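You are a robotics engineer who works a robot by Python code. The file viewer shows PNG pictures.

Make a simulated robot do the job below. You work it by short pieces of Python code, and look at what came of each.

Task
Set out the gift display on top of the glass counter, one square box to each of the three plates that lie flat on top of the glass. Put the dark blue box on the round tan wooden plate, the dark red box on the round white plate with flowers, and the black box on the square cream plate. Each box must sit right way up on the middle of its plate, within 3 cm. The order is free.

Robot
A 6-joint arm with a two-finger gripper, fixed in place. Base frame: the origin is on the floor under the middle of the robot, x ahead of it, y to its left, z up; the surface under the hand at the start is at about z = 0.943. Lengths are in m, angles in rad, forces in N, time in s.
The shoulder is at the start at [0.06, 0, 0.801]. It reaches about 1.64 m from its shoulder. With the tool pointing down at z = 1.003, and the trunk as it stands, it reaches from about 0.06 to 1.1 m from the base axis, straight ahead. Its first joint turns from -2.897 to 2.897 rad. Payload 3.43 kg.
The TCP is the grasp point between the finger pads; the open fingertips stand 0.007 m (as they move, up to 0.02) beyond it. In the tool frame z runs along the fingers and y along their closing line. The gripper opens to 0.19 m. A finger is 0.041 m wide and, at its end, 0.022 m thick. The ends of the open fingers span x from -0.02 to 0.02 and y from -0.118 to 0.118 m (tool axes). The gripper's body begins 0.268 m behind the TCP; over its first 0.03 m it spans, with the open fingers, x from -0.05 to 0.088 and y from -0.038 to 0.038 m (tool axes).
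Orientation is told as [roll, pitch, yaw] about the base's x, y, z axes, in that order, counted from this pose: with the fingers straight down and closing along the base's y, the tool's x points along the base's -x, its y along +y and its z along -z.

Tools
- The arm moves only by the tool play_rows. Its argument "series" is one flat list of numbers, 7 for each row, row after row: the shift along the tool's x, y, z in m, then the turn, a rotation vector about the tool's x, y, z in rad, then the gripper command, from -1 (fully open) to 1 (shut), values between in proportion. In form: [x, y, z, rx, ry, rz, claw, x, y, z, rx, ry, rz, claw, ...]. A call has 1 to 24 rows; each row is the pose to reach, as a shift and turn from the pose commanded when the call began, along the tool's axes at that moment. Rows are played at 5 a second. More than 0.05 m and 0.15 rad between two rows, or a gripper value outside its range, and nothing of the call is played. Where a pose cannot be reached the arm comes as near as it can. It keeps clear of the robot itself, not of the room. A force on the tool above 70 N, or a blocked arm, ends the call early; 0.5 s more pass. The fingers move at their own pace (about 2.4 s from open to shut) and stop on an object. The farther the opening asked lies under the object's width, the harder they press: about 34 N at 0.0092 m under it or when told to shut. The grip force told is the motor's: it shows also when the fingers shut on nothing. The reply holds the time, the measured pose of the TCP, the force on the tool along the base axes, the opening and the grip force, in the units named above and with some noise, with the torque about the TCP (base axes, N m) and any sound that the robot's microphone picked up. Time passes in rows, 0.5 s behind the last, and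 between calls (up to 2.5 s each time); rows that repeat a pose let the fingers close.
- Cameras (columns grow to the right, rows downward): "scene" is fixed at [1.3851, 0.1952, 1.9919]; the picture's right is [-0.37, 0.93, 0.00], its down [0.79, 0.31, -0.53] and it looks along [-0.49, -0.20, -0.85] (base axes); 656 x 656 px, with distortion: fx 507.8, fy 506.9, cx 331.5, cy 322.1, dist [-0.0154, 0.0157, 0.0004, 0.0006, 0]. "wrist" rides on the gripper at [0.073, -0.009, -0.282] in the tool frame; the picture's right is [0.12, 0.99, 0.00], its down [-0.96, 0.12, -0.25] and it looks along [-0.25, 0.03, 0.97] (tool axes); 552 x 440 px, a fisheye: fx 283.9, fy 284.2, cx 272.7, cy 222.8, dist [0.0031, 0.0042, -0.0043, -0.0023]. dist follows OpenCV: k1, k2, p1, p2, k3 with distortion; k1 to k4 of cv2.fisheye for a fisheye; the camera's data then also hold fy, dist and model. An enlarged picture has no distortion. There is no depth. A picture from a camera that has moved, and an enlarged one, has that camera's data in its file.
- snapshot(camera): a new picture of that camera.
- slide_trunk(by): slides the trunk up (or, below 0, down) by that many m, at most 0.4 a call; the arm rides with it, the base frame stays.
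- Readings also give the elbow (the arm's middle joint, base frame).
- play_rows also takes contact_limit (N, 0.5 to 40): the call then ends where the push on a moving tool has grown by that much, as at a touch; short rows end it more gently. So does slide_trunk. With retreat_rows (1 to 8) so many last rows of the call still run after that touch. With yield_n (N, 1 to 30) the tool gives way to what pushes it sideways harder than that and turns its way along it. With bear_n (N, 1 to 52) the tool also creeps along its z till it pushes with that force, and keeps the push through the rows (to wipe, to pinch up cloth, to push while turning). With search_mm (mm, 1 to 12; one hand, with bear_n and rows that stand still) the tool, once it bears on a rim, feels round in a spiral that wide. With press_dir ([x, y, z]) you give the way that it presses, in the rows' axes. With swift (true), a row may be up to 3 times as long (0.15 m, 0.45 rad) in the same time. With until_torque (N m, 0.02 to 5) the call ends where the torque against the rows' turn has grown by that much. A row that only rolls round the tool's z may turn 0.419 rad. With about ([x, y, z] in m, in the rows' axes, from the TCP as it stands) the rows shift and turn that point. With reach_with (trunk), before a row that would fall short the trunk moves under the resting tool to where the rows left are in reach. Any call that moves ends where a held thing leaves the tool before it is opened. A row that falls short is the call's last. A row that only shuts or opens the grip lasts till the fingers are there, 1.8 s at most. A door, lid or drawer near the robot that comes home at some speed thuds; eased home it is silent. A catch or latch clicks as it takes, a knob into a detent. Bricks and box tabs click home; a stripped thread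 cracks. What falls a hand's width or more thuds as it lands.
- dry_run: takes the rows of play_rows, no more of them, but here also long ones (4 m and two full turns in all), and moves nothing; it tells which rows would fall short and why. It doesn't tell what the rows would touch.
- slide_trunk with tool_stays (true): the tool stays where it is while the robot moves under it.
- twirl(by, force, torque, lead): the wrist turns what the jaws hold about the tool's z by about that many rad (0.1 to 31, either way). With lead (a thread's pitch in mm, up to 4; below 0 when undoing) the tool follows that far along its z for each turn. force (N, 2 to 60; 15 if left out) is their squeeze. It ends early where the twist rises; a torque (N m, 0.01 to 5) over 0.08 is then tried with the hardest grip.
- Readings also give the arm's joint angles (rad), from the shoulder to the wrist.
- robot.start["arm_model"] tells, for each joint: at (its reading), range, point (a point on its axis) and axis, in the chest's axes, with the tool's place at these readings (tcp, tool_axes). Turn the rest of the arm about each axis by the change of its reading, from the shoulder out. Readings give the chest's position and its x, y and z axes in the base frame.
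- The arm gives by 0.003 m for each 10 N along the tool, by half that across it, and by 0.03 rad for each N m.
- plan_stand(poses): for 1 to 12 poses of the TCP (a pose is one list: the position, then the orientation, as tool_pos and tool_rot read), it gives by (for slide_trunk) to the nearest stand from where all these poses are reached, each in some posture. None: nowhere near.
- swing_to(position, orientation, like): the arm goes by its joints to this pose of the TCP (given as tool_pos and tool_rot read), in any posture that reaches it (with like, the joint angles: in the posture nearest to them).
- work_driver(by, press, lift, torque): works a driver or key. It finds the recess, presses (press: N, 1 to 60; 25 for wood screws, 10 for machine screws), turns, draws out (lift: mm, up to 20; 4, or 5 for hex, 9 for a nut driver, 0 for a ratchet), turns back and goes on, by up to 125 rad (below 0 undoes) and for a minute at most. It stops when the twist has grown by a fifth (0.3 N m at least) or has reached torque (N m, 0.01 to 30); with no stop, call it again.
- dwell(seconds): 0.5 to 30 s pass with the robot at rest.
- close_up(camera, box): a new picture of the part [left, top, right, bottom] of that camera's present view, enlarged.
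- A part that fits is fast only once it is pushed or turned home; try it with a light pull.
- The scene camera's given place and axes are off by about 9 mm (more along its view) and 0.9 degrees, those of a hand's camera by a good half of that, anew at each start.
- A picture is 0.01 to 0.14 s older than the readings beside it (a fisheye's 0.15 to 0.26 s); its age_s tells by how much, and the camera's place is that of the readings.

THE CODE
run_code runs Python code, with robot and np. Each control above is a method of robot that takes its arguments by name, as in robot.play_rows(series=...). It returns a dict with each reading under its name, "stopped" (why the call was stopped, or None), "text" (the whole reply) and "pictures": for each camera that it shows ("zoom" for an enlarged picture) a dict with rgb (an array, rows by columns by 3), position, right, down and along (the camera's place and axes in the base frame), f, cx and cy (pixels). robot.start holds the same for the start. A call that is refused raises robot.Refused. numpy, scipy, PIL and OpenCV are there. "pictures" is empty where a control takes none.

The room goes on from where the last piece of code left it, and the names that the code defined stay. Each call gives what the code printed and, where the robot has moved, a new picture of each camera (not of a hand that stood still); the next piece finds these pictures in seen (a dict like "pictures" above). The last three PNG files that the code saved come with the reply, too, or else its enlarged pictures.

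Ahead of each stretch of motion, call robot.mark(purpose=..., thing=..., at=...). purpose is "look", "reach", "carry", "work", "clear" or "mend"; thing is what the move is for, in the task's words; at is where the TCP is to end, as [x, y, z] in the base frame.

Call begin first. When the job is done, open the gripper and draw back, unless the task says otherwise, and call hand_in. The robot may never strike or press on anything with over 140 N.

Request:
begin()

```text
The code runs in /workdir/runs/start0.
clock: 0.0
tool_pos: [0.6904, 0.2089, 1.2735]
tool_rot: [0.0, 0.0, 0.0]
force: [0.8, 0.4, 0.6]
wrist_torque: [-0.03, -0.01, 0.02]
finger_gap: 0.19
grasp_force: 0.1
joint angles: [-0.321, 0.204, 0.0, 1.051, 0.0, 1.887, 0.321]
elbow: [0.2381, 0.0597, 1.4849]
trunk travel left (down, up): [-0.176, 0.064]
chest position: [0.0001, -0.0005, 0.7994]
chest axes: [[1.0, -0.0002, -0.0001], [0.0002, 1.0, -0.0001], [0.0001, 0.0001, 1.0]]
at 0 s; pictures: scene, wrist
```

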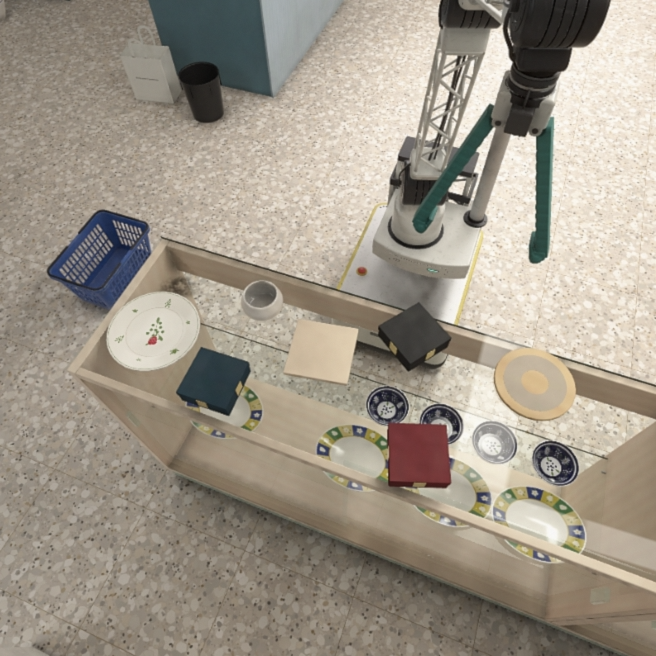

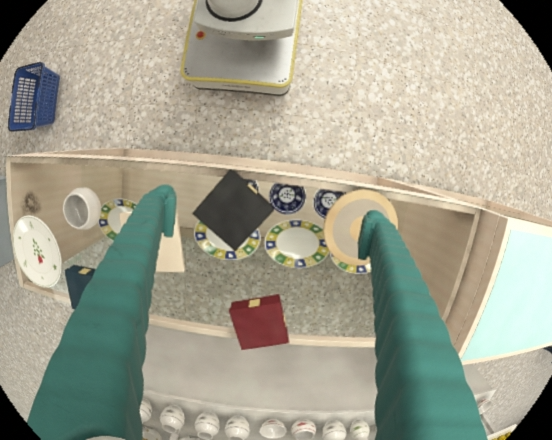

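```python
s=robot.start
print({k:v for k,v in s.items() if k not in('pictures','text')})
for k,p in s['pictures'].items():
    print(k,{a:b for a,b in p.items() if a!='rgb'})
z1=robot.close_up(camera='scene',box=[90,260,290,460])
z2=robot.close_up(camera='scene',box=[270,280,470,400])
z3=robot.close_up(camera='scene',box=[370,320,590,540])
for z in (z1,z2,z3):
    print({a:(b if a!='rgb' else b.shape) for a,b in z['pictures']['zoom'].items()})
```

```text
{'stopped': None, 'clock': 0.0, 'tool_pos': [0.6904, 0.2089, 1.2735], 'tool_rot': [0.0, 0.0, 0.0], 'force': [0.8, 0.4, 0.6], 'wrist_torque': [-0.03, -0.01, 0.02], 'finger_gap': 0.19, 'grasp_force': 0.1, 'joint angles': [-0.321, 0.204, 0.0, 1.051, 0.0, 1.887, 0.321], 'elbow': [0.2381, 0.0597, 1.4849], 'trunk travel left (down, up)': [-0.176, 0.064], 'chest position': [0.0001, -0.0005, 0.7994], 'chest axes': [[1.0, -0.0002, -0.0001], [0.0002, 1.0, -0.0001], [0.0001, 0.0001, 1.0]], 'arm_model': {'at': [-0.32166, 0.20455, 0.0, 1.05051, 0.0, 1.88635, 0.32201], 'range': [[-2.86234, 2.86234], [-1.46608, 2.05949], [0.0, 0.0], [0.03491, 2.56563], [-2.86234, 2.86234], [-2.00713, 2.00713], [-3.00197, 3.00197]], 'point': [[0.06, -0.0001, -0.2143], [0.06, -0.0001, 0.0001], [0.1009, 0.0135, 0.208], [0.2405, 0.06, 0.6833], [0.3744, 0.1046, 0.7794], [0.6886, 0.2093, 0.8876], [0.6886, 0.2093, 0.8176]], 'axis': [[0.0001, 0.0001, -1.0], [-0.3162, 0.9487, 0.0001], [0.0, 0.0, 0.0], [-0.3162, 0.9487, 0.0001], [0.9018, 0.3005, 0.3106], [-0.3162, 0.9487, 0.0001], [0.0001, 0.0001, -1.0]], 'slides': [False, False, False, False, False, False, False], 'tcp': [0.6886, 0.2094, 0.4726], 'tool_axes': [[-1.0, 0.0003, -0.0001], [0.0003, 1.0, 0.0001], [0.0001, 0.0001, -1.0]]}}
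scene {'position': array([1.3851, 0.1952, 1.9919]), 'right': array([-0.3694,  0.9293,  0.    ]), 'down': array([ 0.7885,  0.3134, -0.5292]), 'along': array([-0.4918, -0.1955, -0.8485]), 'f': 507.8, 'cx': 331.5, 'cy': 322.1, 'fy': 506.9, 'dist': array([-0.0154,  0.0157,  0.0004,  0.0006,  0.    ]), 'model': 'radial', 'age_s': 0.032}
wrist {'position': array([0.6157, 0.2008, 1.5555]), 'right': array([-1.195e-01,  9.928e-01,  4.000e-04]), 'down': array([0.962 , 0.1157, 0.2472]), 'along': array([ 0.2454,  0.0299, -0.969 ]), 'f': 283.9, 'cx': 272.7, 'cy': 222.8, 'fy': 284.2, 'dist': array([ 0.0031,  0.0042, -0.0043, -0.0023]), 'model': 'fisheye', 'age_s': 0.19}
{'position': array([1.3851, 0.1952, 1.9919]), 'right': array([-0.3694,  0.9293,  0.    ]), 'down': array([ 0.7885,  0.3134, -0.5292]), 'along': array([-0.4918, -0.1955, -0.8485]), 'f': 1657.2, 'cx': 791.3, 'cy': 203.8, 'age_s': 0.032, 'rgb': (656, 656, 3)}
{'position': array([1.3851, 0.1952, 1.9919]), 'right': array([-0.3694,  0.9293,  0.    ]), 'down': array([ 0.7885,  0.3134, -0.5292]), 'along': array([-0.4918, -0.1955, -0.8485]), 'f': 1664.1, 'cx': 201.6, 'cy': 269.2, 'age_s': 0.032, 'rgb': (656, 656, 3)}
{'position': array([1.3851, 0.1952, 1.9919]), 'right': array([-0.3694,  0.9293,  0.    ]), 'down': array([ 0.7885,  0.3134, -0.5292]), 'along': array([-0.4918, -0.1955, -0.8485]), 'f': 1507.8, 'cx': -113.9, 'cy': 6.3, 'age_s': 0.032, 'rgb': (656, 656, 3)}
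at 0 s; pictures: 002_zoom.png, 003_zoom.png, 004_zoom.png
```

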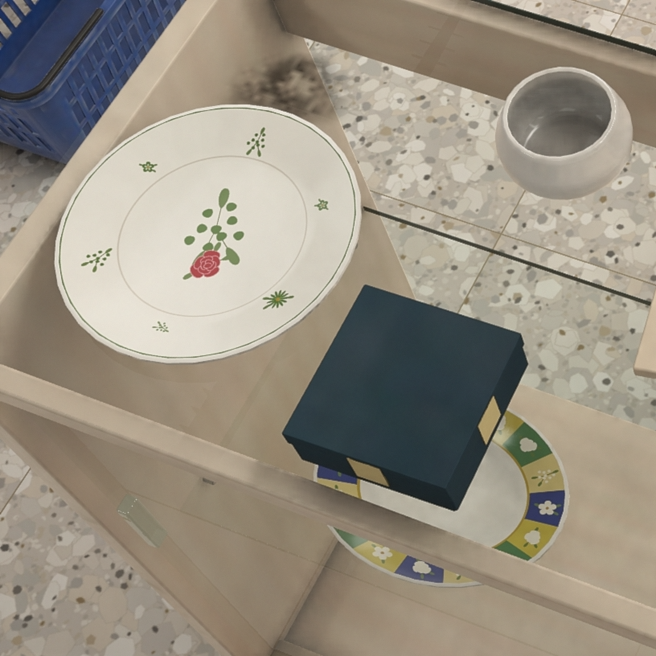

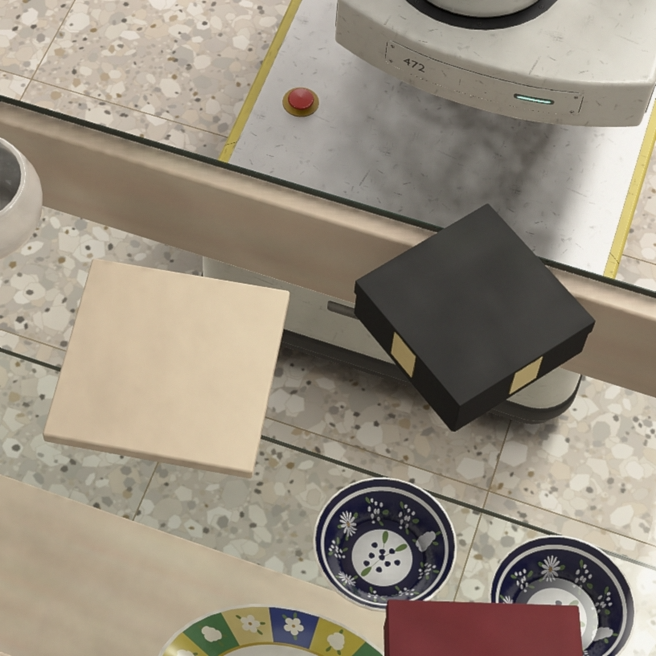

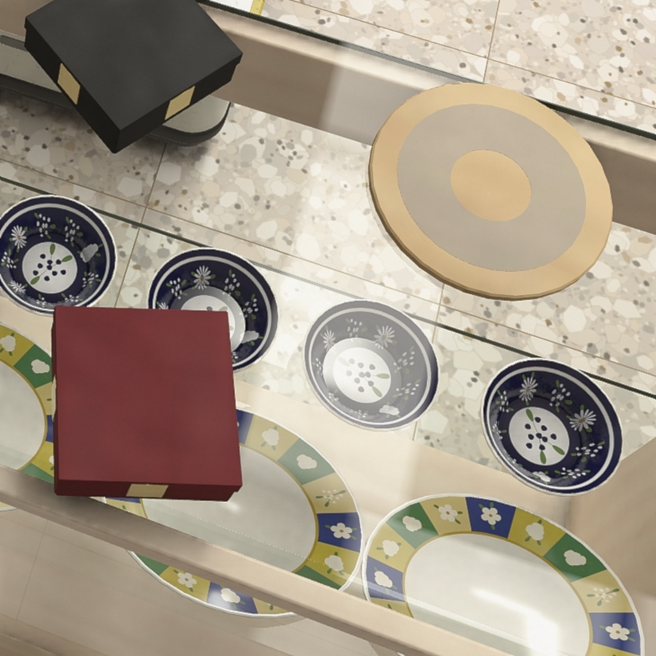

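```python
Z={}
Z['s_black']=robot.close_up(camera='scene',box=[360,280,470,390])['pictures']['zoom']
Z['s_red']=robot.close_up(camera='scene',box=[365,400,475,510])['pictures']['zoom']
Z['s_blue']=robot.close_up(camera='scene',box=[160,327,270,437])['pictures']['zoom']
Z['z1']=z1['pictures']['zoom'];Z['z2']=z2['pictures']['zoom'];Z['z3']=z3['pictures']['zoom']
```

```text
at 0 s; pictures: 005_zoom.png, 006_zoom.png, 007_zoom.png
```

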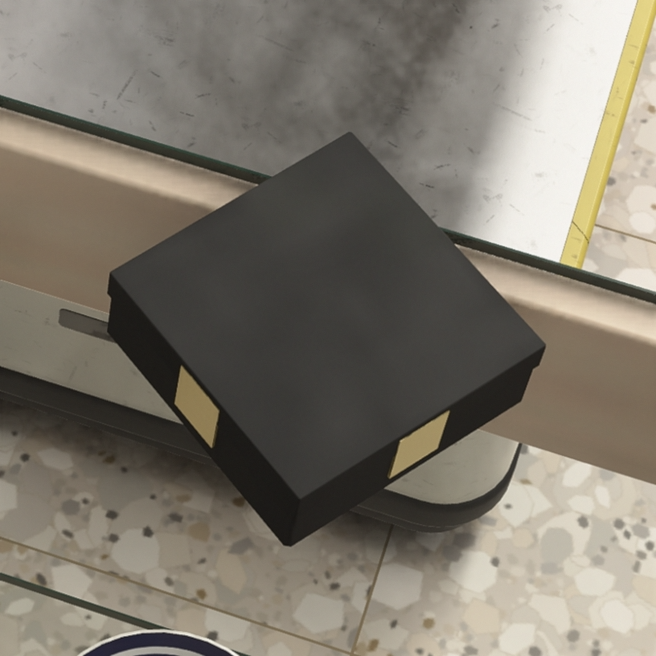

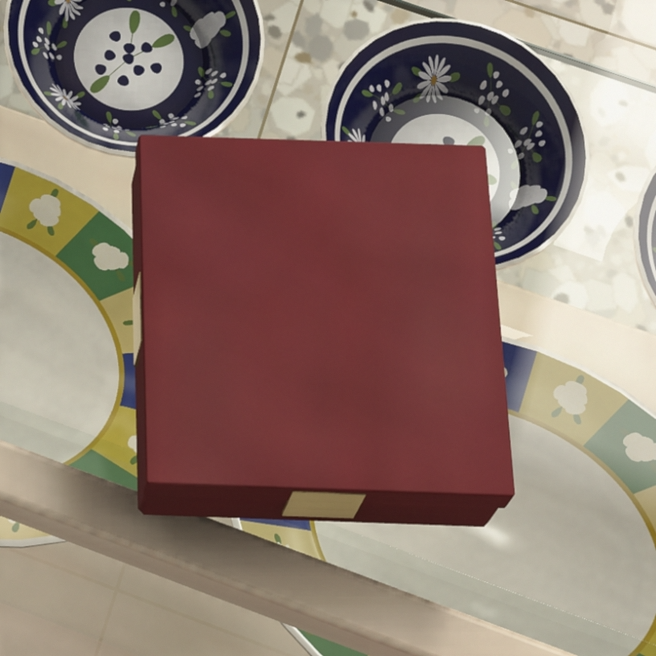

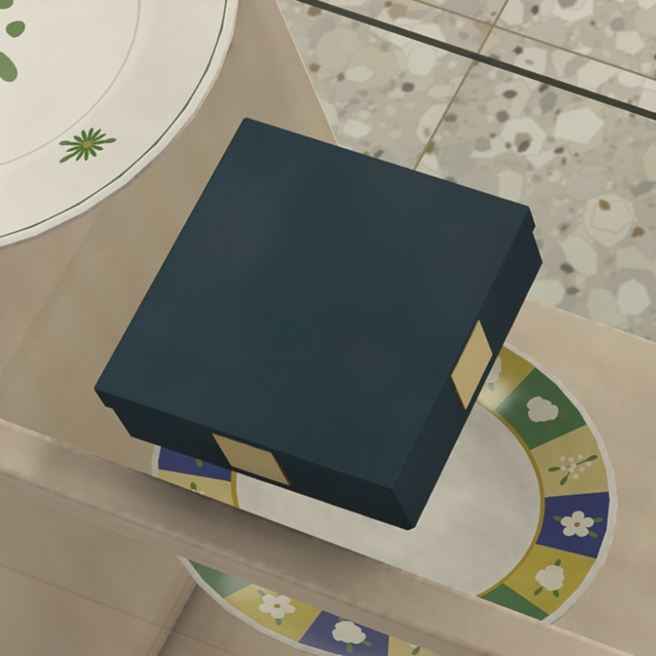

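```python
Z['w_black']=robot.close_up(camera='wrist',box=[150,160,290,280])['pictures']['zoom']
Z['w_red']=robot.close_up(camera='wrist',box=[210,280,310,360])['pictures']['zoom']
Z['w_left']=robot.close_up(camera='wrist',box=[0,175,170,315])['pictures']['zoom']
for k in Z: print(k,{a:(b if a!='rgb' else b.shape) for a,b in Z[k].items()})
```

```text
s_black {'position': array([1.3851, 0.1952, 1.9919]), 'right': array([-0.3694,  0.9293,  0.    ]), 'down': array([ 0.7885,  0.3134, -0.5292]), 'along': array([-0.4918, -0.1955, -0.8485]), 'f': 3021.5, 'cx': -169.4, 'cy': 251.1, 'age_s': 0.032, 'rgb': (656, 656, 3)}
s_red {'position': array([1.3851, 0.1952, 1.9919]), 'right': array([-0.3694,  0.9293,  0.    ]), 'down': array([ 0.7885,  0.3134, -0.5292]), 'along': array([-0.4918, -0.1955, -0.8485]), 'f': 3014.6, 'cx': -198.1, 'cy': -463.6, 'age_s': 0.032, 'rgb': (656, 656, 3)}
s_blue {'position': array([1.3851, 0.1952, 1.9919]), 'right': array([-0.3694,  0.9293,  0.    ]), 'down': array([ 0.7885,  0.3134, -0.5292]), 'along': array([-0.4918, -0.1955, -0.8485]), 'f': 3016.9, 'cx': 1021.6, 'cy': -29.2, 'age_s': 0.032, 'rgb': (656, 656, 3)}
z1 {'position': array([1.3851, 0.1952, 1.9919]), 'right': array([-0.3694,  0.9293,  0.    ]), 'down': array([ 0.7885,  0.3134, -0.5292]), 'along': array([-0.4918, -0.1955, -0.8485]), 'f': 1657.2, 'cx': 791.3, 'cy': 203.8, 'age_s': 0.032, 'rgb': (656, 656, 3)}
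z2 {'position': array([1.3851, 0.1952, 1.9919]), 'right': array([-0.3694,  0.9293,  0.    ]), 'down': array([ 0.7885,  0.3134, -0.5292]), 'along': array([-0.4918, -0.1955, -0.8485]), 'f': 1664.1, 'cx': 201.6, 'cy': 269.2, 'age_s': 0.032, 'rgb': (656, 656, 3)}
z3 {'position': array([1.3851, 0.1952, 1.9919]), 'right': array([-0.3694,  0.9293,  0.    ]), 'down': array([ 0.7885,  0.3134, -0.5292]), 'along': array([-0.4918, -0.1955, -0.8485]), 'f': 1507.8, 'cx': -113.9, 'cy': 6.3, 'age_s': 0.032, 'rgb': (656, 656, 3)}
w_black {'position': array([0.6157, 0.2008, 1.5555]), 'right': array([-1.195e-01,  9.928e-01,  4.000e-04]), 'down': array([0.962 , 0.1157, 0.2472]), 'along': array([ 0.2454,  0.0299, -0.969 ]), 'f': 1039.4, 'cx': 487.5, 'cy': 287.2, 'age_s': 0.19, 'rgb': (552, 552, 3)}
w_red {'position': array([0.6157, 0.2008, 1.5555]), 'right': array([-1.195e-01,  9.928e-01,  4.000e-04]), 'down': array([0.962 , 0.1157, 0.2472]), 'along': array([ 0.2454,  0.0299, -0.969 ]), 'f': 1425.6, 'cx': 347.3, 'cy': -249.4, 'age_s': 0.19, 'rgb': (552, 552, 3)}
w_left {'position': array([0.6157, 0.2008, 1.5555]), 'right': array([-1.195e-01,  9.928e-01,  4.000e-04]), 'down': array([0.962 , 0.1157, 0.2472]), 'along': array([ 0.2454,  0.0299, -0.969 ]), 'f': 483.8, 'cx': 735.1, 'cy': 213.0, 'age_s': 0.19, 'rgb': (552, 552, 3)}
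at 0 s; pictures: 008_zoom.png, 009_zoom.png, 010_zoom.png
```

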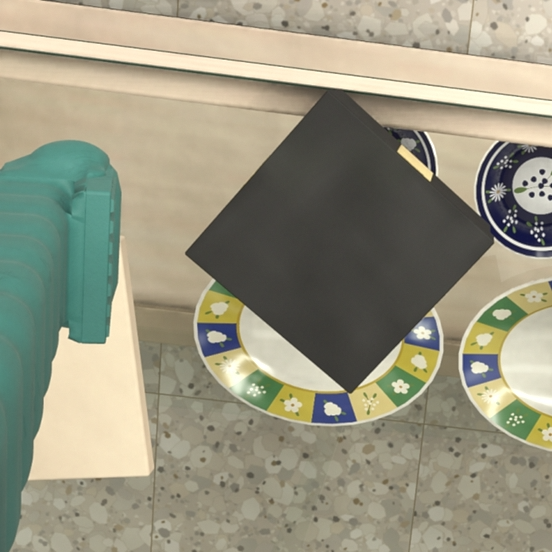

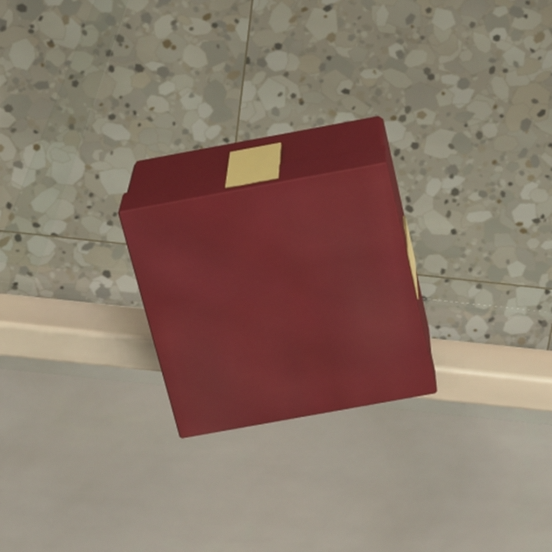

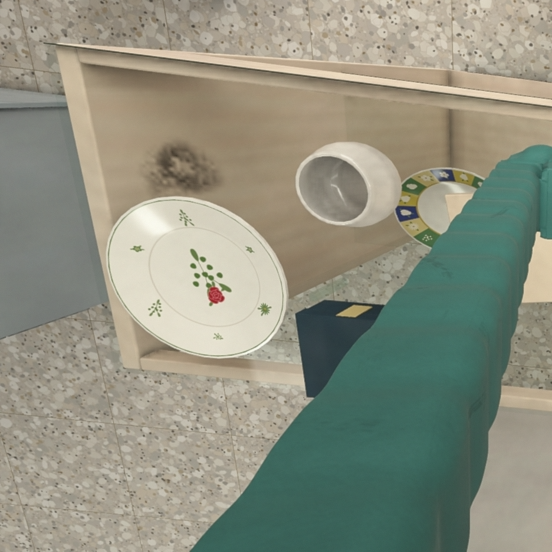

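```python
import cv2
from scipy.spatial.transform import Rotation as Rot
np.set_printoptions(precision=4,suppress=True)
def ray(p,uv):
    u,v=uv
    fy=p.get('fy',p['f'])
    K=np.array([[p['f'],0,p['cx']],[0,fy,p['cy']],[0,0,1.]])
    m=p.get('model')
    if m=='fisheye':
        x,y=cv2.fisheye.undistortPoints(np.array([[[u,v]]],float),K,np.array(p['dist'],float)).ravel()
    elif m=='radial':
        x,y=cv2.undistortPoints(np.array([[[u,v]]],float),K,np.array(p['dist'],float)).ravel()
    else: x,y=(u-p['cx'])/p['f'],(v-p['cy'])/fy
    d=x*np.array(p['right'])+y*np.array(p['down'])+np.array(p['along'])
    return np.array(p['position']),d/np.linalg.norm(d)
def onz(p,uv,z):
    o,d=ray(p,uv); return o+d*(z-o[2])/d[2]
def tri(*obs):
    A=np.zeros((3,3));b=np.zeros(3);rs=[]
    for p,uv in obs:
        o,d=ray(p,uv);M=np.eye(3)-np.outer(d,d);A+=M;b+=M@o;rs.append((o,M))
    X=np.linalg.solve(A,b)
    return X,np.array([np.linalg.norm(M@(X-o)) for o,M in rs])
sb=[(350,131),(108,273),(301,500),(546,347)]
wb=[(330,88),(185,254),(350,394),(493,242)]
for a,b in zip(sb,wb): print('black',tri((Z['s_black'],a),(Z['w_black'],b)))
sr=[(140,136),(147,482),(514,494),(485,146)]
wr=[(119,211),(181,438),(437,392),(390,162)]
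for a,b in zip(sr,wr): print('red',tri((Z['s_red'],a),(Z['w_red'],b)))
print('rose',tri((Z['z1'],(205,264)),(Z['w_left'],(216,295))))
print('fl',tri((Z['z1'],(278,299)),(Z['w_left'],(264,309))))
print('fl',tri((Z['z1'],(148,167)),(Z['w_left'],(137,249))))
print('fl',tri((Z['z1'],(322,205)),(Z['w_left'],(250,249))))
print('fl',tri((Z['z1'],(161,327)),(Z['w_left'],(218,336))))
print('cream',tri((Z['z2'],(252,471)),(Z['w_black'],(150,476))))
print('cream',tri((Z['z2'],(289,291)),(Z['w_black'],(122,237))))
sbl=[(246,117),(94,389),(393,487),(529,206)]
for name,p,c in(('black',Z['s_black'],sb),('red',Z['s_red'],sr),('blue',Z['s_blue'],sbl),('wblack',Z['w_black'],wb),('wred',Z['w_red'],wr)):
    P=np.array([onz(p,u,0.99) for u in c]);E=np.roll(P,-1,0)-P
    print(name,P.mean(0),np.linalg.norm(E,axis=1),np.degrees(np.arctan2(E[:,1],E[:,0])))
Z['w_tan']=robot.close_up(camera='wrist',box=[310,180,410,280])['pictures']['zoom']
Z['s_tan']=robot.close_up(camera='scene',box=[480,330,590,440])['pictures']['zoom']
Z['s_cream']=robot.close_up(camera='scene',box=[266,296,376,406])['pictures']['zoom']
```

```text
black (array([0.6618, 0.1276, 0.9739]), array([0.0084, 0.0084]))
black (array([0.764 , 0.0565, 0.9789]), array([0.0105, 0.0105]))
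black (array([0.8353, 0.1566, 0.9813]), array([0.0103, 0.0103]))
black (array([0.7355, 0.2271, 0.9776]), array([0.0085, 0.0085]))
red (array([0.9861, 0.1532, 0.9835]), array([0.0114, 0.0114]))
red (array([1.1004, 0.1925, 0.9864]), array([0.0118, 0.0118]))
red (array([1.0611, 0.307 , 0.9867]), array([0.0103, 0.0103]))
red (array([0.9467, 0.269 , 0.9839]), array([0.0089, 0.0089]))
rose (array([ 0.9715, -0.4454,  0.9421]), array([0.0189, 0.0189]))
fl (array([ 0.9805, -0.3767,  0.9492]), array([0.0189, 0.0189]))
fl (array([ 0.9147, -0.5294,  0.948 ]), array([0.0202, 0.0202]))
fl (array([ 0.8975, -0.3883,  0.9465]), array([0.0182, 0.0182]))
fl (array([ 1.0298, -0.4442,  0.9475]), array([0.0197, 0.0197]))
cream (array([0.917 , 0.0354, 0.95  ]), array([0.0122, 0.0122]))
cream (array([0.7674, 0.0095, 0.9434]), array([0.011, 0.011]))
black [0.7583 0.1519 0.99  ] [0.1204 0.1195 0.1191 0.1199] [ -34.6528   55.7395  145.1763 -124.9028]
red [1.0254 0.2409 0.99  ] [0.1189 0.1198 0.1192 0.1198] [  19.3829  109.8284 -160.6304  -70.0659]
blue [ 1.0304 -0.2242  0.99  ] [0.1189 0.118  0.1181 0.1171] [   2.2622   93.1005 -177.3178  -87.2529]
wblack [0.746  0.1339 0.99  ] [0.1239 0.1216 0.1216 0.1213] [ -35.911    54.0428  144.235  -127.0632]
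wred [1.0198 0.2197 0.99  ] [0.1216 0.1217 0.1206 0.1231] [  18.3515  108.7149 -162.3329  -71.7442]
at 0 s; pictures: 011_zoom.png, 012_zoom.png, 013_zoom.png
```

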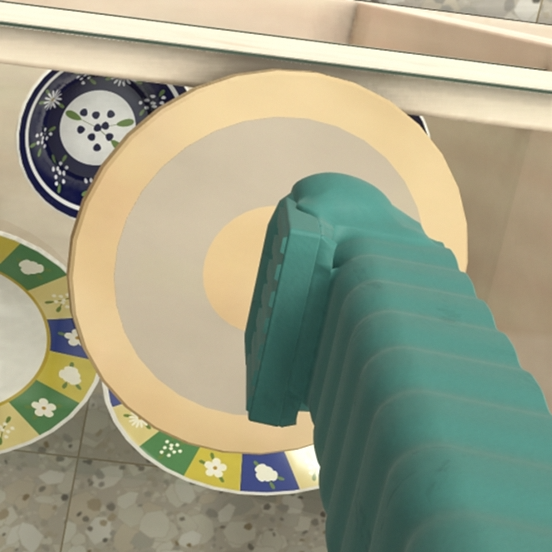

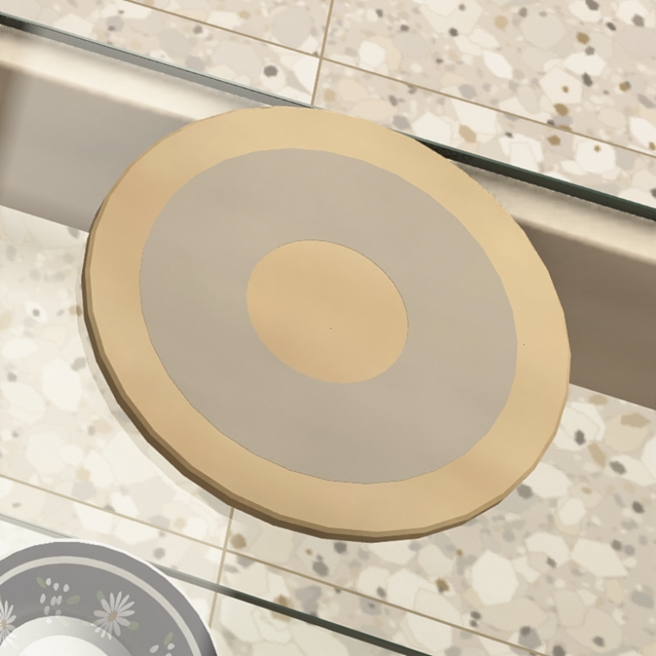

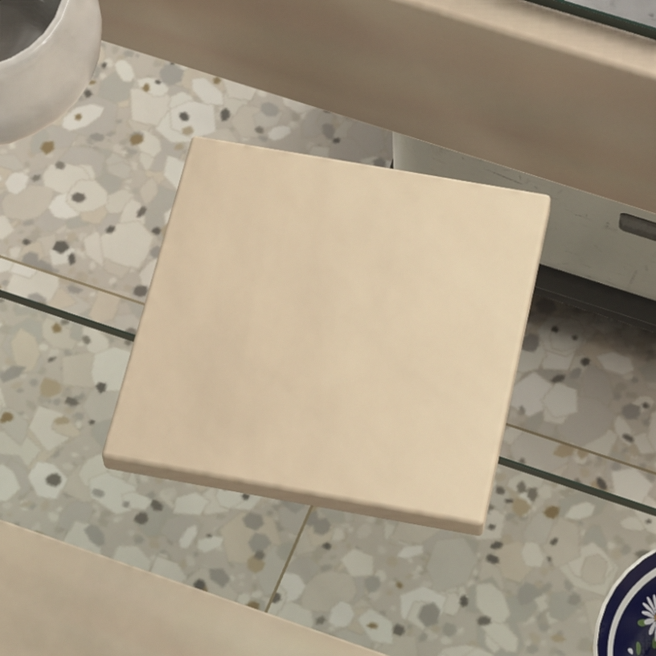

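```python
Z['s_fing']=robot.close_up(camera='scene',box=[400,130,570,300])['pictures']['zoom']
Z['w_base']=robot.close_up(camera='wrist',box=[170,0,310,110])['pictures']['zoom']
Z['s_base']=robot.close_up(camera='scene',box=[325,180,495,350])['pictures']['zoom']
def proj(p,X):
    d=np.array(X)-p['position'];x=d@p['right'];y=d@p['down'];z=d@p['along']
    return np.array([p['cx']+p['f']*x/z,p['cy']+p['f']*y/z])
T=np.array(s['tool_pos'])
for sg in(-1,1):
    for dx in(-.02,.02):
        X=T+[dx,sg*0.095,-0.007]
        print(sg,dx,proj(Z['s_fing'],X),proj(Z['w_black'] if sg<0 else Z['w_tan'],X))
```

```text
-1 -0.02 [111.2663 334.269 ] [155.4301 184.0207]
-1 0.02 [ 89.0082 389.7605] [149.7472 320.407 ]
1 -0.02 [489.6805 440.9676] [262.7224 204.5731]
1 0.02 [474.5681 500.9514] [226.9654 378.7173]
at 0 s; pictures: 014_zoom.png, 015_zoom.png, 016_zoom.png
```

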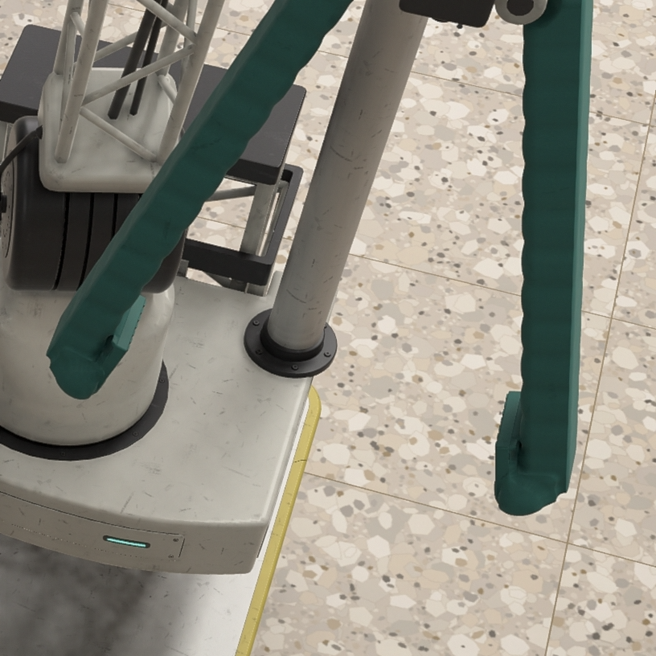

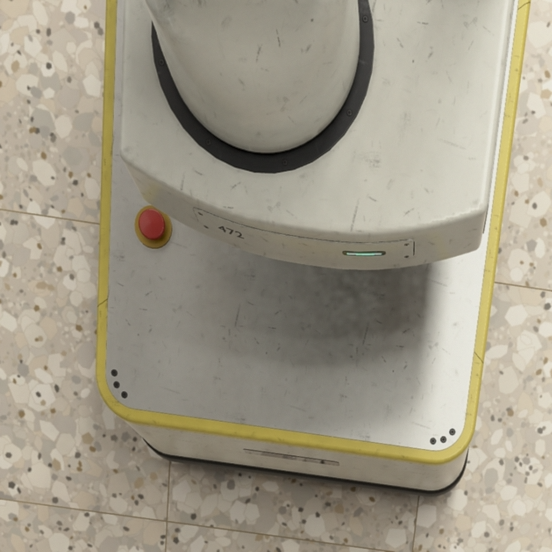

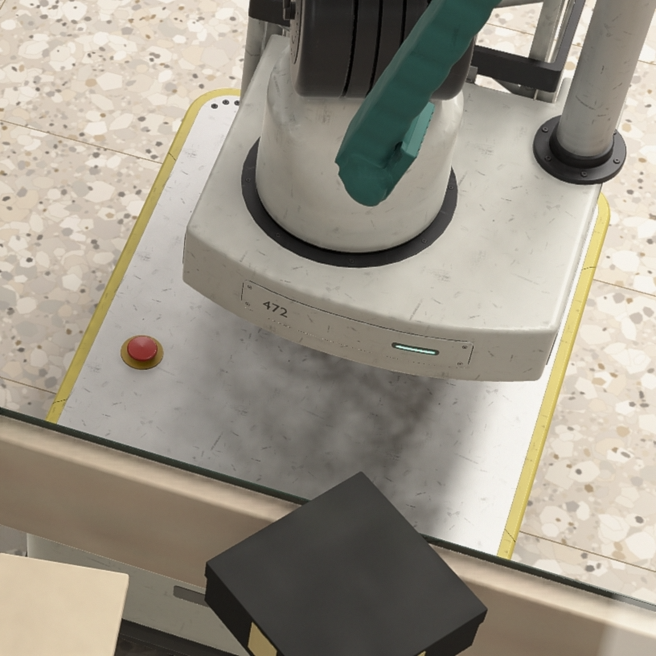

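```python
from scipy.optimize import least_squares
R0=np.diag([-1.,1,-1])
def Rtool(rpy): return Rot.from_euler('xyz',rpy).as_matrix()@R0
def corr(p,c):
    A=np.array([p['right'],p['down'],p['along']]).T
    A2=A@Rot.from_rotvec(c[3:]).as_matrix()
    q=dict(p);q['position']=np.array(p['position'])+A@c[:3];q['right'],q['down'],q['along']=A2.T
    return q
def isscene(p): return abs(p['position'][2]-1.9919)<1e-3
# observations: name -> list of (picture key, uv)
OBS={}
for i in range(4):
    OBS['bk%d'%i]=[('s_black',sb[i]),('w_black',wb[i])]
    OBS['rd%d'%i]=[('s_red',sr[i]),('w_red',wr[i])]
OBS['rose']=[('z1',(205,264)),('w_left',(216,295))]
OBS['f1']=[('z1',(278,299)),('w_left',(264,309))]
OBS['f2']=[('z1',(148,167)),('w_left',(137,249))]
OBS['f3']=[('z1',(322,205)),('w_left',(250,249))]
OBS['f4']=[('z1',(161,327)),('w_left',(218,336))]
OBS['cr2']=[('s_cream',(484,524)),('w_black',(150,476))]
OBS['btn']=[('s_base',(142,346)),('w_base',(151,222))]
OBS['led']=[('s_base',(415,349)),('w_base',(364,253))]
OBS['472']=[('s_base',(275,309)),('w_base',(231,233))]
OBS['scr']=[('s_base',(465,347)),('w_base',(407,243))]
OBS['holeL']=[('w_base',(116.5,384.5))]
OBS['holeR']=[('w_base',(443.5,439.5))]
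OBS['padL']=[('w_black',(107,342))]
OBS['padR']=[('w_tan',(250,424))]
def ba(OBS,extra=None,verbose=True):
    names=list(OBS)
    X0=[]
    for n in names:
        o=OBS[n]
        X0.append(tri(*[(Z[k],uv) for k,uv in o])[0] if len(o)>1 else onz(Z[o[0][0]],o[0][1],1.31 if n.startswith('pad') else 0.25))
    def res(v):
        cs,cw=v[:6],v[6:12];P=dict(zip(names,v[12:].reshape(-1,3)));r=[]
        r+=list(cs[:3]/[.005,.005,.008])+list(cs[3:]/np.radians(.55))+list(cw[:3]/[.003,.003,.004])+list(cw[3:]/np.radians(.32))
        C={k:corr(Z[k],cs if isscene(Z[k]) else cw) for k in {k for n in names for k,_ in OBS[n]}}
        for n in names:
            for k,uv in OBS[n]:
                r+=list((proj(C[k],P[n])-uv)/max(1.5,Z[k]['f']*0.0012))
        r+=[(P['holeL'][1]+P['holeR'][1])/.003,(P['holeL'][0]-P['holeR'][0])/.002,(P['holeL'][2]-P['holeR'][2])/.001,(P['holeL'][2]-(P['btn'][2]-.03))/.02]
        r+=[(P['padL'][1]+P['padR'][1]-2*0.209)/.001,(P['padL'][0]-P['padR'][0])/.001,(P['padL'][2]-P['padR'][2])/.001,(P['padR'][1]-P['padL'][1]-.19)/.005]
        zt=np.mean([P[n][2] for n in names if n[:2] in('bk','rd','bl')])
        r+=[(P[n][2]-zt)/.0007 for n in names if n[:2] in('bk','rd','bl')]
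        r+=[(zt-0.988)/0.004]
        if extra: r+=extra(P,C)
        return np.array(r)
    o=least_squares(res,np.r_[np.zeros(12),np.ravel(X0)],x_scale=0.01)
    v=o.x;P=dict(zip(names,v[12:].reshape(-1,3)))
    if verbose:
        print('cost',o.cost,'scene',v[:3],np.degrees(v[3:6]),'wrist',v[6:9],np.degrees(v[9:12]))
        for n in names: print(n,P[n])
    return v[:6],v[6:12],P
cs,cw,P=ba(OBS)
def cam(k): return corr(Z[k],cs if isscene(Z[k]) else cw)
def quad(k,c,z):
    Q=np.array([onz(cam(k),u,z) for u in c]);E=np.roll(Q,-1,0)-Q
    a=np.arctan2(E[:,1],E[:,0]);yaw=np.angle(np.exp(4j*a).sum())/4
    return Q.mean(0),np.linalg.norm(E,axis=1),np.degrees(yaw)
zt=P['bk0'][2]
for k,c in(('s_black',sb),('s_red',sr),('s_blue',sbl),('w_black',wb),('w_red',wr)): print(k,quad(k,c,zt))
scr=[(193,137),(103,457),(484,524),(550,196)]
print('cream',quad('s_cream',scr,.953))
print('tan',onz(cam('s_tan'),(327,311),.953))
# box height from the near corner
for k,t,b in(('s_black',(301,500),(289,546)),('s_blue',(393,487),(412,530))):
    top=onz(cam(k),t,zt)
    for h in(.035,.04,.045,.05): print(k,h,onz(cam(k),b,zt-h)-top)
```

```text
cost 12.478171470288952 scene [-0.0036 -0.0041 -0.0032] [ 0.5716 -0.1354  0.6658] wrist [-0.001  -0.0003  0.0044] [-0.0228  0.7414 -0.5258]
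bk0 [0.6607 0.1275 0.9903]
rd0 [0.9793 0.1524 0.9902]
bk1 [0.7606 0.0571 0.9904]
rd1 [1.0933 0.1915 0.9903]
bk2 [0.8303 0.1554 0.9904]
rd2 [1.054  0.3054 0.9904]
bk3 [0.7321 0.2247 0.9904]
rd3 [0.9401 0.2674 0.9904]
rose [ 0.968  -0.4416  0.9495]
f1 [ 0.9767 -0.3732  0.9566]
f2 [ 0.9121 -0.5247  0.956 ]
f3 [ 0.8944 -0.3844  0.9548]
f4 [ 1.026  -0.4405  0.9544]
cr2 [0.9118 0.0361 0.9581]
btn [ 0.1072 -0.1812  0.3253]
led [0.2044 0.1085 0.5653]
472 [ 0.2055 -0.0261  0.5658]
scr [0.1944 0.1511 0.5758]
holeL [ 0.2932 -0.2172  0.3157]
holeR [0.296  0.2158 0.3155]
padL [0.7101 0.1145 1.2898]
padR [0.7101 0.3038 1.2899]
s_black (array([0.7455, 0.1415, 0.9903]), array([0.1215, 0.1212, 0.12  , 0.1216]), np.float64(-35.348245492265235))
s_red (array([1.0168, 0.2289, 0.9903]), array([0.1201, 0.1203, 0.1202, 0.1205]), np.float64(19.01223187998797))
s_blue (array([ 1.0159, -0.2415,  0.9903]), array([0.1206, 0.1199, 0.1197, 0.1191]), np.float64(2.1642188070690485))
w_black (array([0.746 , 0.141 , 0.9903]), array([0.1224, 0.1204, 0.1203, 0.1202]), np.float64(-35.5456857731191))
w_red (array([1.0166, 0.2293, 0.9903]), array([0.1207, 0.1205, 0.1199, 0.1218]), np.float64(18.729936027569217))
cream (array([ 0.8488, -0.0505,  0.953 ]), array([0.1497, 0.1492, 0.1493, 0.149 ]), np.float64(9.880864090480317))
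tan [0.7537 0.4307 0.953 ]
s_black 0.035 [ 0.0015  0.0001 -0.035 ]
s_black 0.04 [-0.0011 -0.     -0.04  ]
s_black 0.045 [-0.0038 -0.0002 -0.045 ]
s_black 0.05 [-0.0065 -0.0004 -0.05  ]
s_blue 0.035 [ 0.0017  0.0015 -0.035 ]
s_blue 0.04 [ 0.0002 -0.0003 -0.04  ]
s_blue 0.045 [-0.0013 -0.002  -0.045 ]
s_blue 0.05 [-0.0027 -0.0038 -0.05  ]
at 0 s; pictures: none, as the robot has not moved
```

```python
for z in(0.968,1.02,1.05,1.08):
    r=robot.plan_stand(poses=[[1.016,-0.2415,z,0,0,0.04],[1.017,0.229,z,0,0,0.33],[0.955,-0.45,z,0,0,0.0]])
    print(z,r['text'])
# white plate outline
im=Z['z1']['rgb']
rim=[(55,250),(66,200),(100,155),(150,122),(200,107),(240,104),(290,114),(330,139),(355,175),(362,210),(352,255),(320,303),(270,340),(220,359),(175,363),(130,355),(90,331),(63,292)]
def circ(k,pts,z):
    Q=np.array([onz(cam(k),u,z) for u in pts])[:,:2]
    o=least_squares(lambda v:np.linalg.norm(Q-v[:2],axis=1)-v[2],[*Q.mean(0),.1]);return o.x,np.abs(o.fun).max()
print(circ('z1',rim,.960))
print(circ('z1',[(118,250),(150,185),(232,155),(290,178),(307,220),(270,288),(195,316),(140,297)],.951))
print(circ('w_left',[(107,255),(125,213),(175,196),(240,218),(288,295),(270,340),(225,357),(150,333)],.960))
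print('cup rim',tri((cam('z1'),(560,115)),(cam('w_left'),(333,189))))
Z['s_white']=robot.close_up(camera='scene',box=[98,275,208,385])['pictures']['zoom']
```

```text
0.968 by: 0.0
1.02 by: None
1.05 by: None
1.08 by: None
(array([ 0.9433, -0.4505,  0.1121]), np.float64(0.0025416050273806))
(array([ 0.943 , -0.4502,  0.0695]), np.float64(0.0008229928302704859))
(array([ 0.9439, -0.4494,  0.1114]), np.float64(0.0006811019628607667))
cup rim (array([ 0.7856, -0.2333,  1.0047]), array([0.0011, 0.0011]))
at 0 s; pictures: scene, wrist, 021_zoom.png
```

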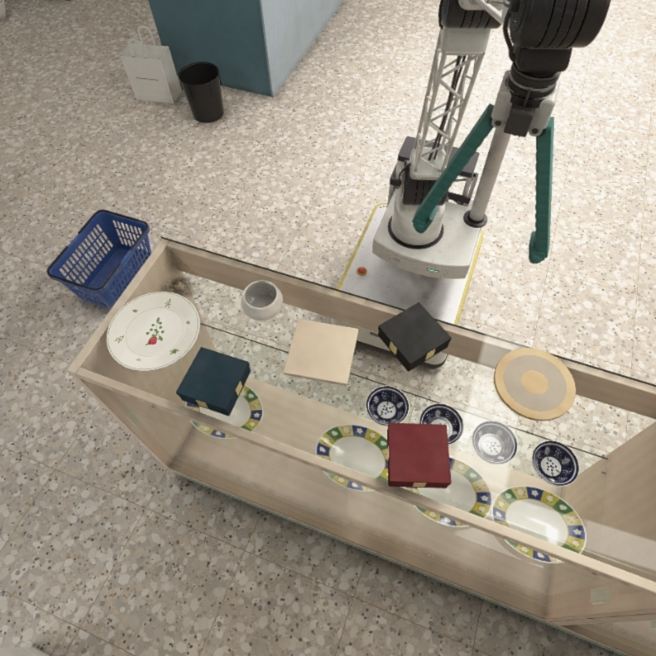

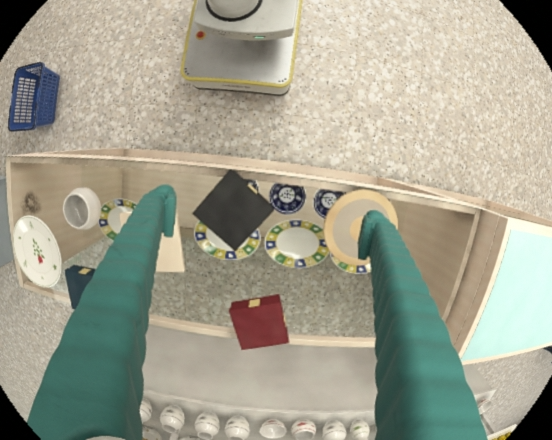

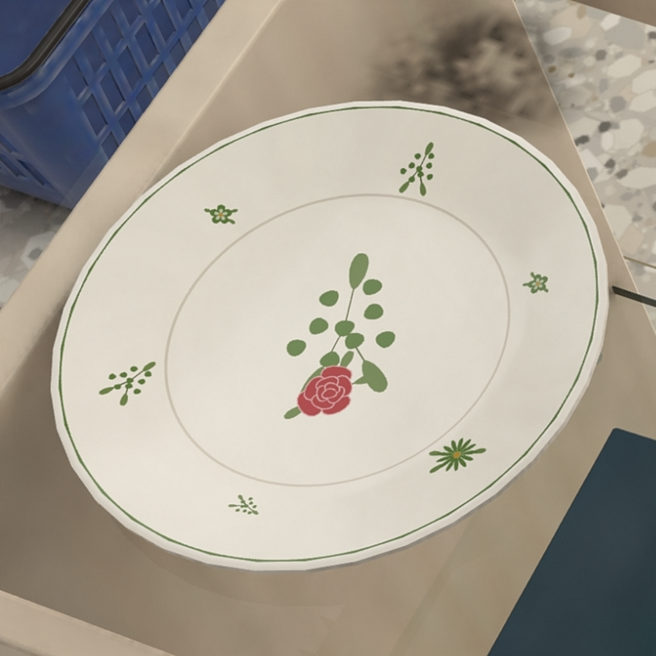

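```python
cur=dict(p=np.array(s['tool_pos']),R=Rtool([0,0,0]))
def rowfor(p,R,g):
    return list(cur['R'].T@(np.array(p)-cur['p']))+list(Rot.from_matrix(cur['R'].T@R).as_rotvec())+[g]
for pitch in(0,-0.2):
  for nm,xy,yaw in(('blue',(1.016,-.2415),.04),('red',(1.017,.229),.33),('white',(.943,-.45),0)):
    rows=[]
    for z in(.968,1.0,1.03,1.06,1.09,1.12): rows+=rowfor([*xy,z],Rtool([0,pitch,yaw]),-1)
    r=robot.dry_run(series=[float(x) for x in rows]);print(pitch,nm,r['text'][:700])
print(Rtool([0,-.2,0]))
```

```text
0 blue would fall short: row 6 (row 6: joint 5 at its end (1 is at the shoulder); short by 0.011 m and 0.017 rad; the last pose is in reach with the trunk moved by 0.05 m; with reach_with the robot looks for a place from which the rows are in reach)
0 red would fall short: row 6 (row 6: joint 5 at its end (1 is at the shoulder); short by 0.007 m and 0.0 rad; the last pose is in reach with the trunk moved by 0.05 m; with reach_with the robot looks for a place from which the rows are in reach)
0 white would fall short: row 6 (row 6: joint 5 at its end (1 is at the shoulder); short by 0.017 m and 0.0 rad; the last pose is in reach with the trunk moved by 0.05 m; with reach_with the robot looks for a place from which the rows are in reach)
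-0.2 blue every row is in reach
-0.2 red every row is in reach
-0.2 white every row is in reach
[[-0.9801  0.      0.1987]
 [ 0.      1.      0.    ]
 [-0.1987  0.     -0.9801]]
at 0 s; pictures: scene, wrist
```

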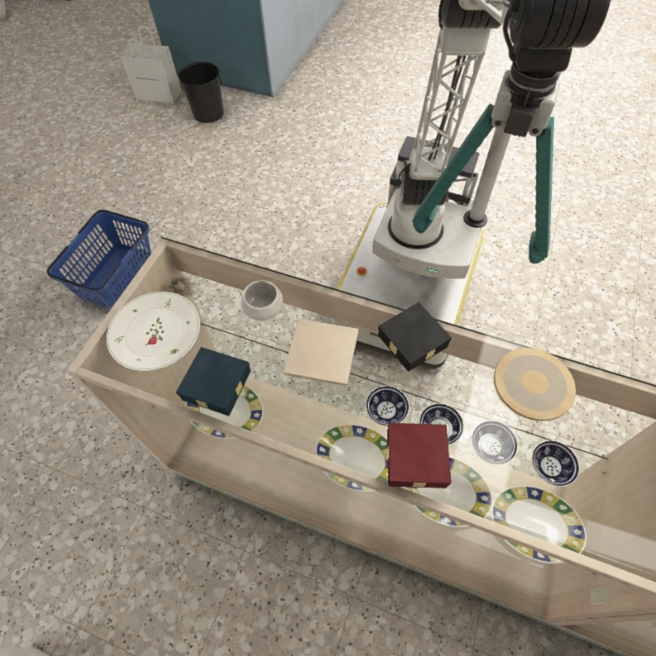

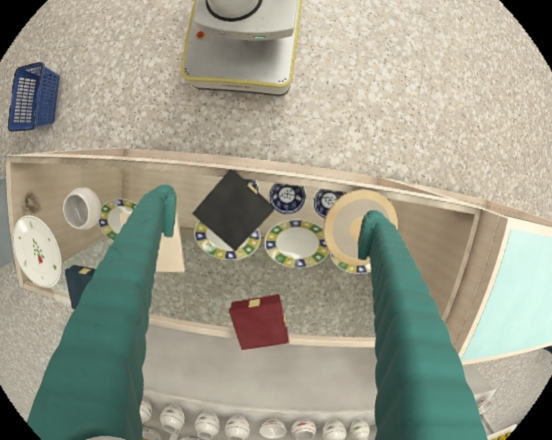

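```python
from scipy.interpolate import BSpline
cur=dict(p=np.array(s['tool_pos']),R=Rtool([0,0,0]),rpy=np.zeros(3),g=-1.)
def gcmd(gap): return 1-2*gap/0.19
def path(ctrl,rpy=None,g=None,step=0.04,n=None,turn=(0,1),gr=(0,1),ease=0.75):
    C=np.array([cur['p']]+[np.array(c,float) for c in ctrl]);k=min(3,len(C)-1)
    t=np.r_[np.zeros(k),np.linspace(0,1,len(C)-k+1),np.ones(k)]
    D=BSpline(t,C,k)(np.linspace(0,1,600));L=np.r_[0,np.cumsum(np.linalg.norm(np.diff(D,axis=0),axis=1))]
    rpy=cur['rpy'] if rpy is None else np.array(rpy,float); g=cur['g'] if g is None else g
    if n is None: n=int(min(24,max(3,np.ceil(L[-1]*1.4/step),np.ceil(np.linalg.norm(rpy-cur['rpy'])/(turn[1]-turn[0])*1.5/0.11))))
    sm=lambda x:(lambda y:y*y*(3-2*y))(np.clip(x,0,1))
    out=[]
    for i in range(1,n+1):
        u=i/n;a=ease*sm(u)+(1-ease)*u
        p=np.array([np.interp(a*L[-1],L,D[:,j]) for j in range(3)])
        out.append((p,cur['rpy']+(rpy-cur['rpy'])*sm((u-turn[0])/(turn[1]-turn[0])),cur['g']+(g-cur['g'])*np.clip((u-gr[0])/(gr[1]-gr[0]),0,1)))
    return out
def series(W): return [float(x) for p,r,g in W for x in rowfor(p,Rtool(r),g)]
def brief(r): print({k:r[k] for k in('stopped','clock','tool_pos','tool_rot','force','wrist_torque','finger_gap','grasp_force')}, [l for l in r['text'].split('\n') if 'sound' in l or 'short' in l])
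def play(W,**kw):
    r=robot.play_rows(series=series(W),**kw);brief(r)
    p,rpy,g=W[-1]
    if r['stopped']: p=np.array(r['tool_pos'])
    cur.update(p=np.array(p),rpy=np.array(rpy),R=Rtool(rpy),g=g)
    return r
bk=np.array([0.7458,0.1412]);yb=np.radians(-35.4)
W=path([[*(bk-[0.005,-0.006]),1.14],[*bk,1.04]],rpy=[0,0,yb],g=gcmd(0.165))
robot.mark(purpose='reach',thing='black box',at=[*bk.tolist(),0.97])
r=play(W);print(r['text'])
Z['w2_black']=robot.close_up(camera='wrist',box=[160,130,400,370])['pictures']['zoom']
Z['s2']=robot.close_up(camera='scene',box=[350,250,490,390])['pictures']['zoom']
```

```text
{'stopped': None, 'clock': 2.5, 'tool_pos': [0.7443, 0.1433, 1.0389], 'tool_rot': [0.002, -0.003, -0.619], 'force': [0.0, 0.6, 0.8], 'wrist_torque': [0.01, 0.04, -0.03], 'finger_gap': 0.1645, 'grasp_force': 0.1} []
clock: 2.5
tool_pos: [0.7443, 0.1433, 1.0389]
tool_rot: [0.002, -0.003, -0.619]
force: [0.0, 0.6, 0.8]
wrist_torque: [0.01, 0.04, -0.03]
finger_gap: 0.1645
grasp_force: 0.1
joint angles: [-0.206, 0.194, 0.0, 1.531, 0.0, 1.414, 0.826]
elbow: [0.2388, 0.0372, 1.4862]
joints allow a turn about the tool's z of: [2.094, -3.84]
trunk travel left (down, up): [-0.176, 0.064]
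chest position: [0.0002, -0.0005, 0.7993]
chest axes: [[1.0, 0.0, -0.0001], [0.0, 1.0, -0.0001], [0.0001, 0.0001, 1.0]]
at 3 s; pictures: scene, wrist, 031_zoom.png, 032_zoom.png
```

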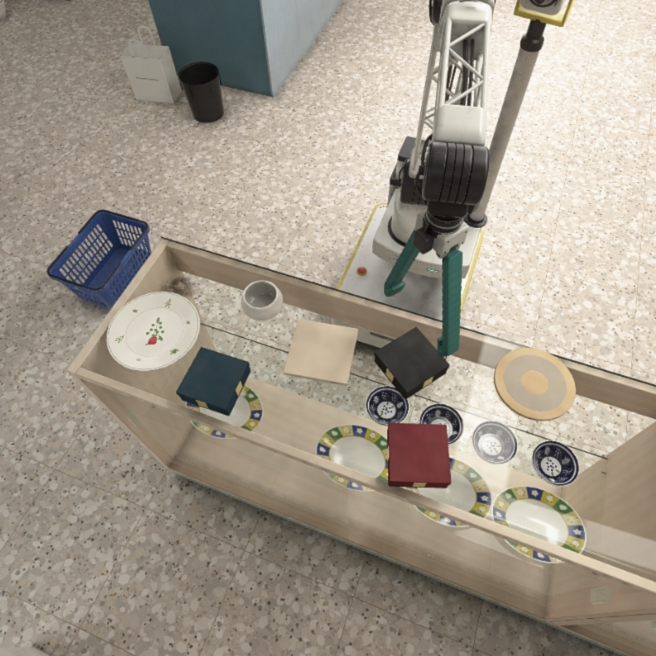

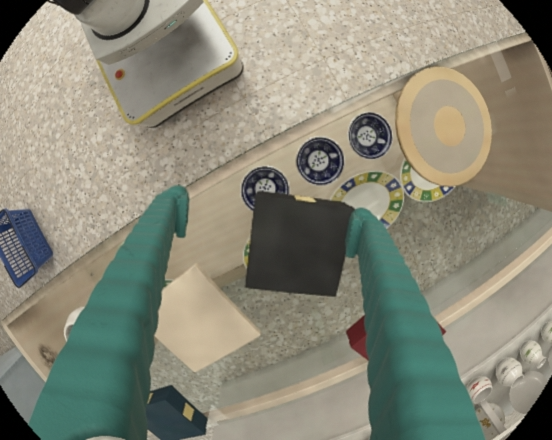

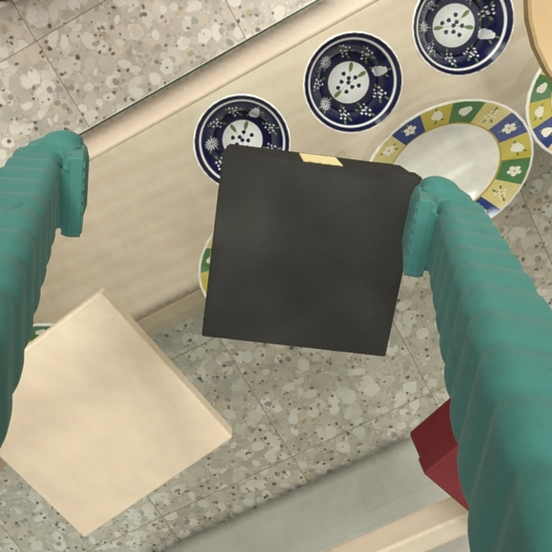

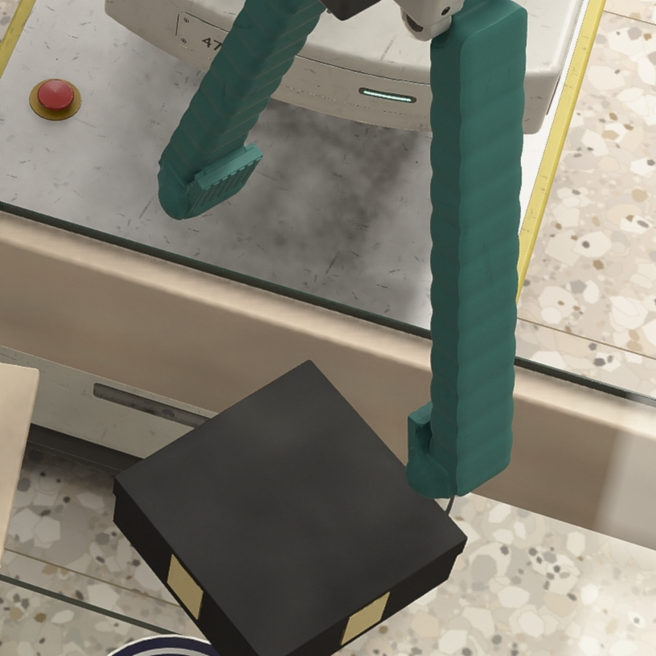

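```python
Z['s_black2']=robot.close_up(camera='scene',box=[356,305,466,415])['pictures']['zoom']
Z['w2_cream']=robot.close_up(camera='wrist',box=[130,250,290,440])['pictures']['zoom']
Z['w2_tan']=robot.close_up(camera='wrist',box=[380,55,510,195])['pictures']['zoom']
print(quad('w2_black',[(222,156),(202,334),(386,355),(418,177)],.989))
a=s['pictures']['scene']['rgb'].astype(float);b=seen['scene']['rgb'].astype(float)
for nm,(l,t,r_,bo) in dict(red=(380,415,460,495),blue=(170,340,258,420),tan=(490,345,580,422),cream=(282,315,362,385),white=(100,290,204,374),cup=(238,278,286,322)).items():
    print(nm,np.abs(a[t:bo,l:r_]-b[t:bo,l:r_]).mean())
```

```text
(array([0.802 , 0.1523, 0.989 ]), array([0.1178, 0.122 , 0.1204, 0.1192]), np.float64(-34.70214672029484))
red 1.2783333333333333
blue 1.7848958333333333
tan 0.9856180856180856
cream 8.454940476190476
white 1.1454517704517704
cup 3.373263888888889
at 3 s; pictures: 034_zoom.png, 035_zoom.png, 036_zoom.png
```

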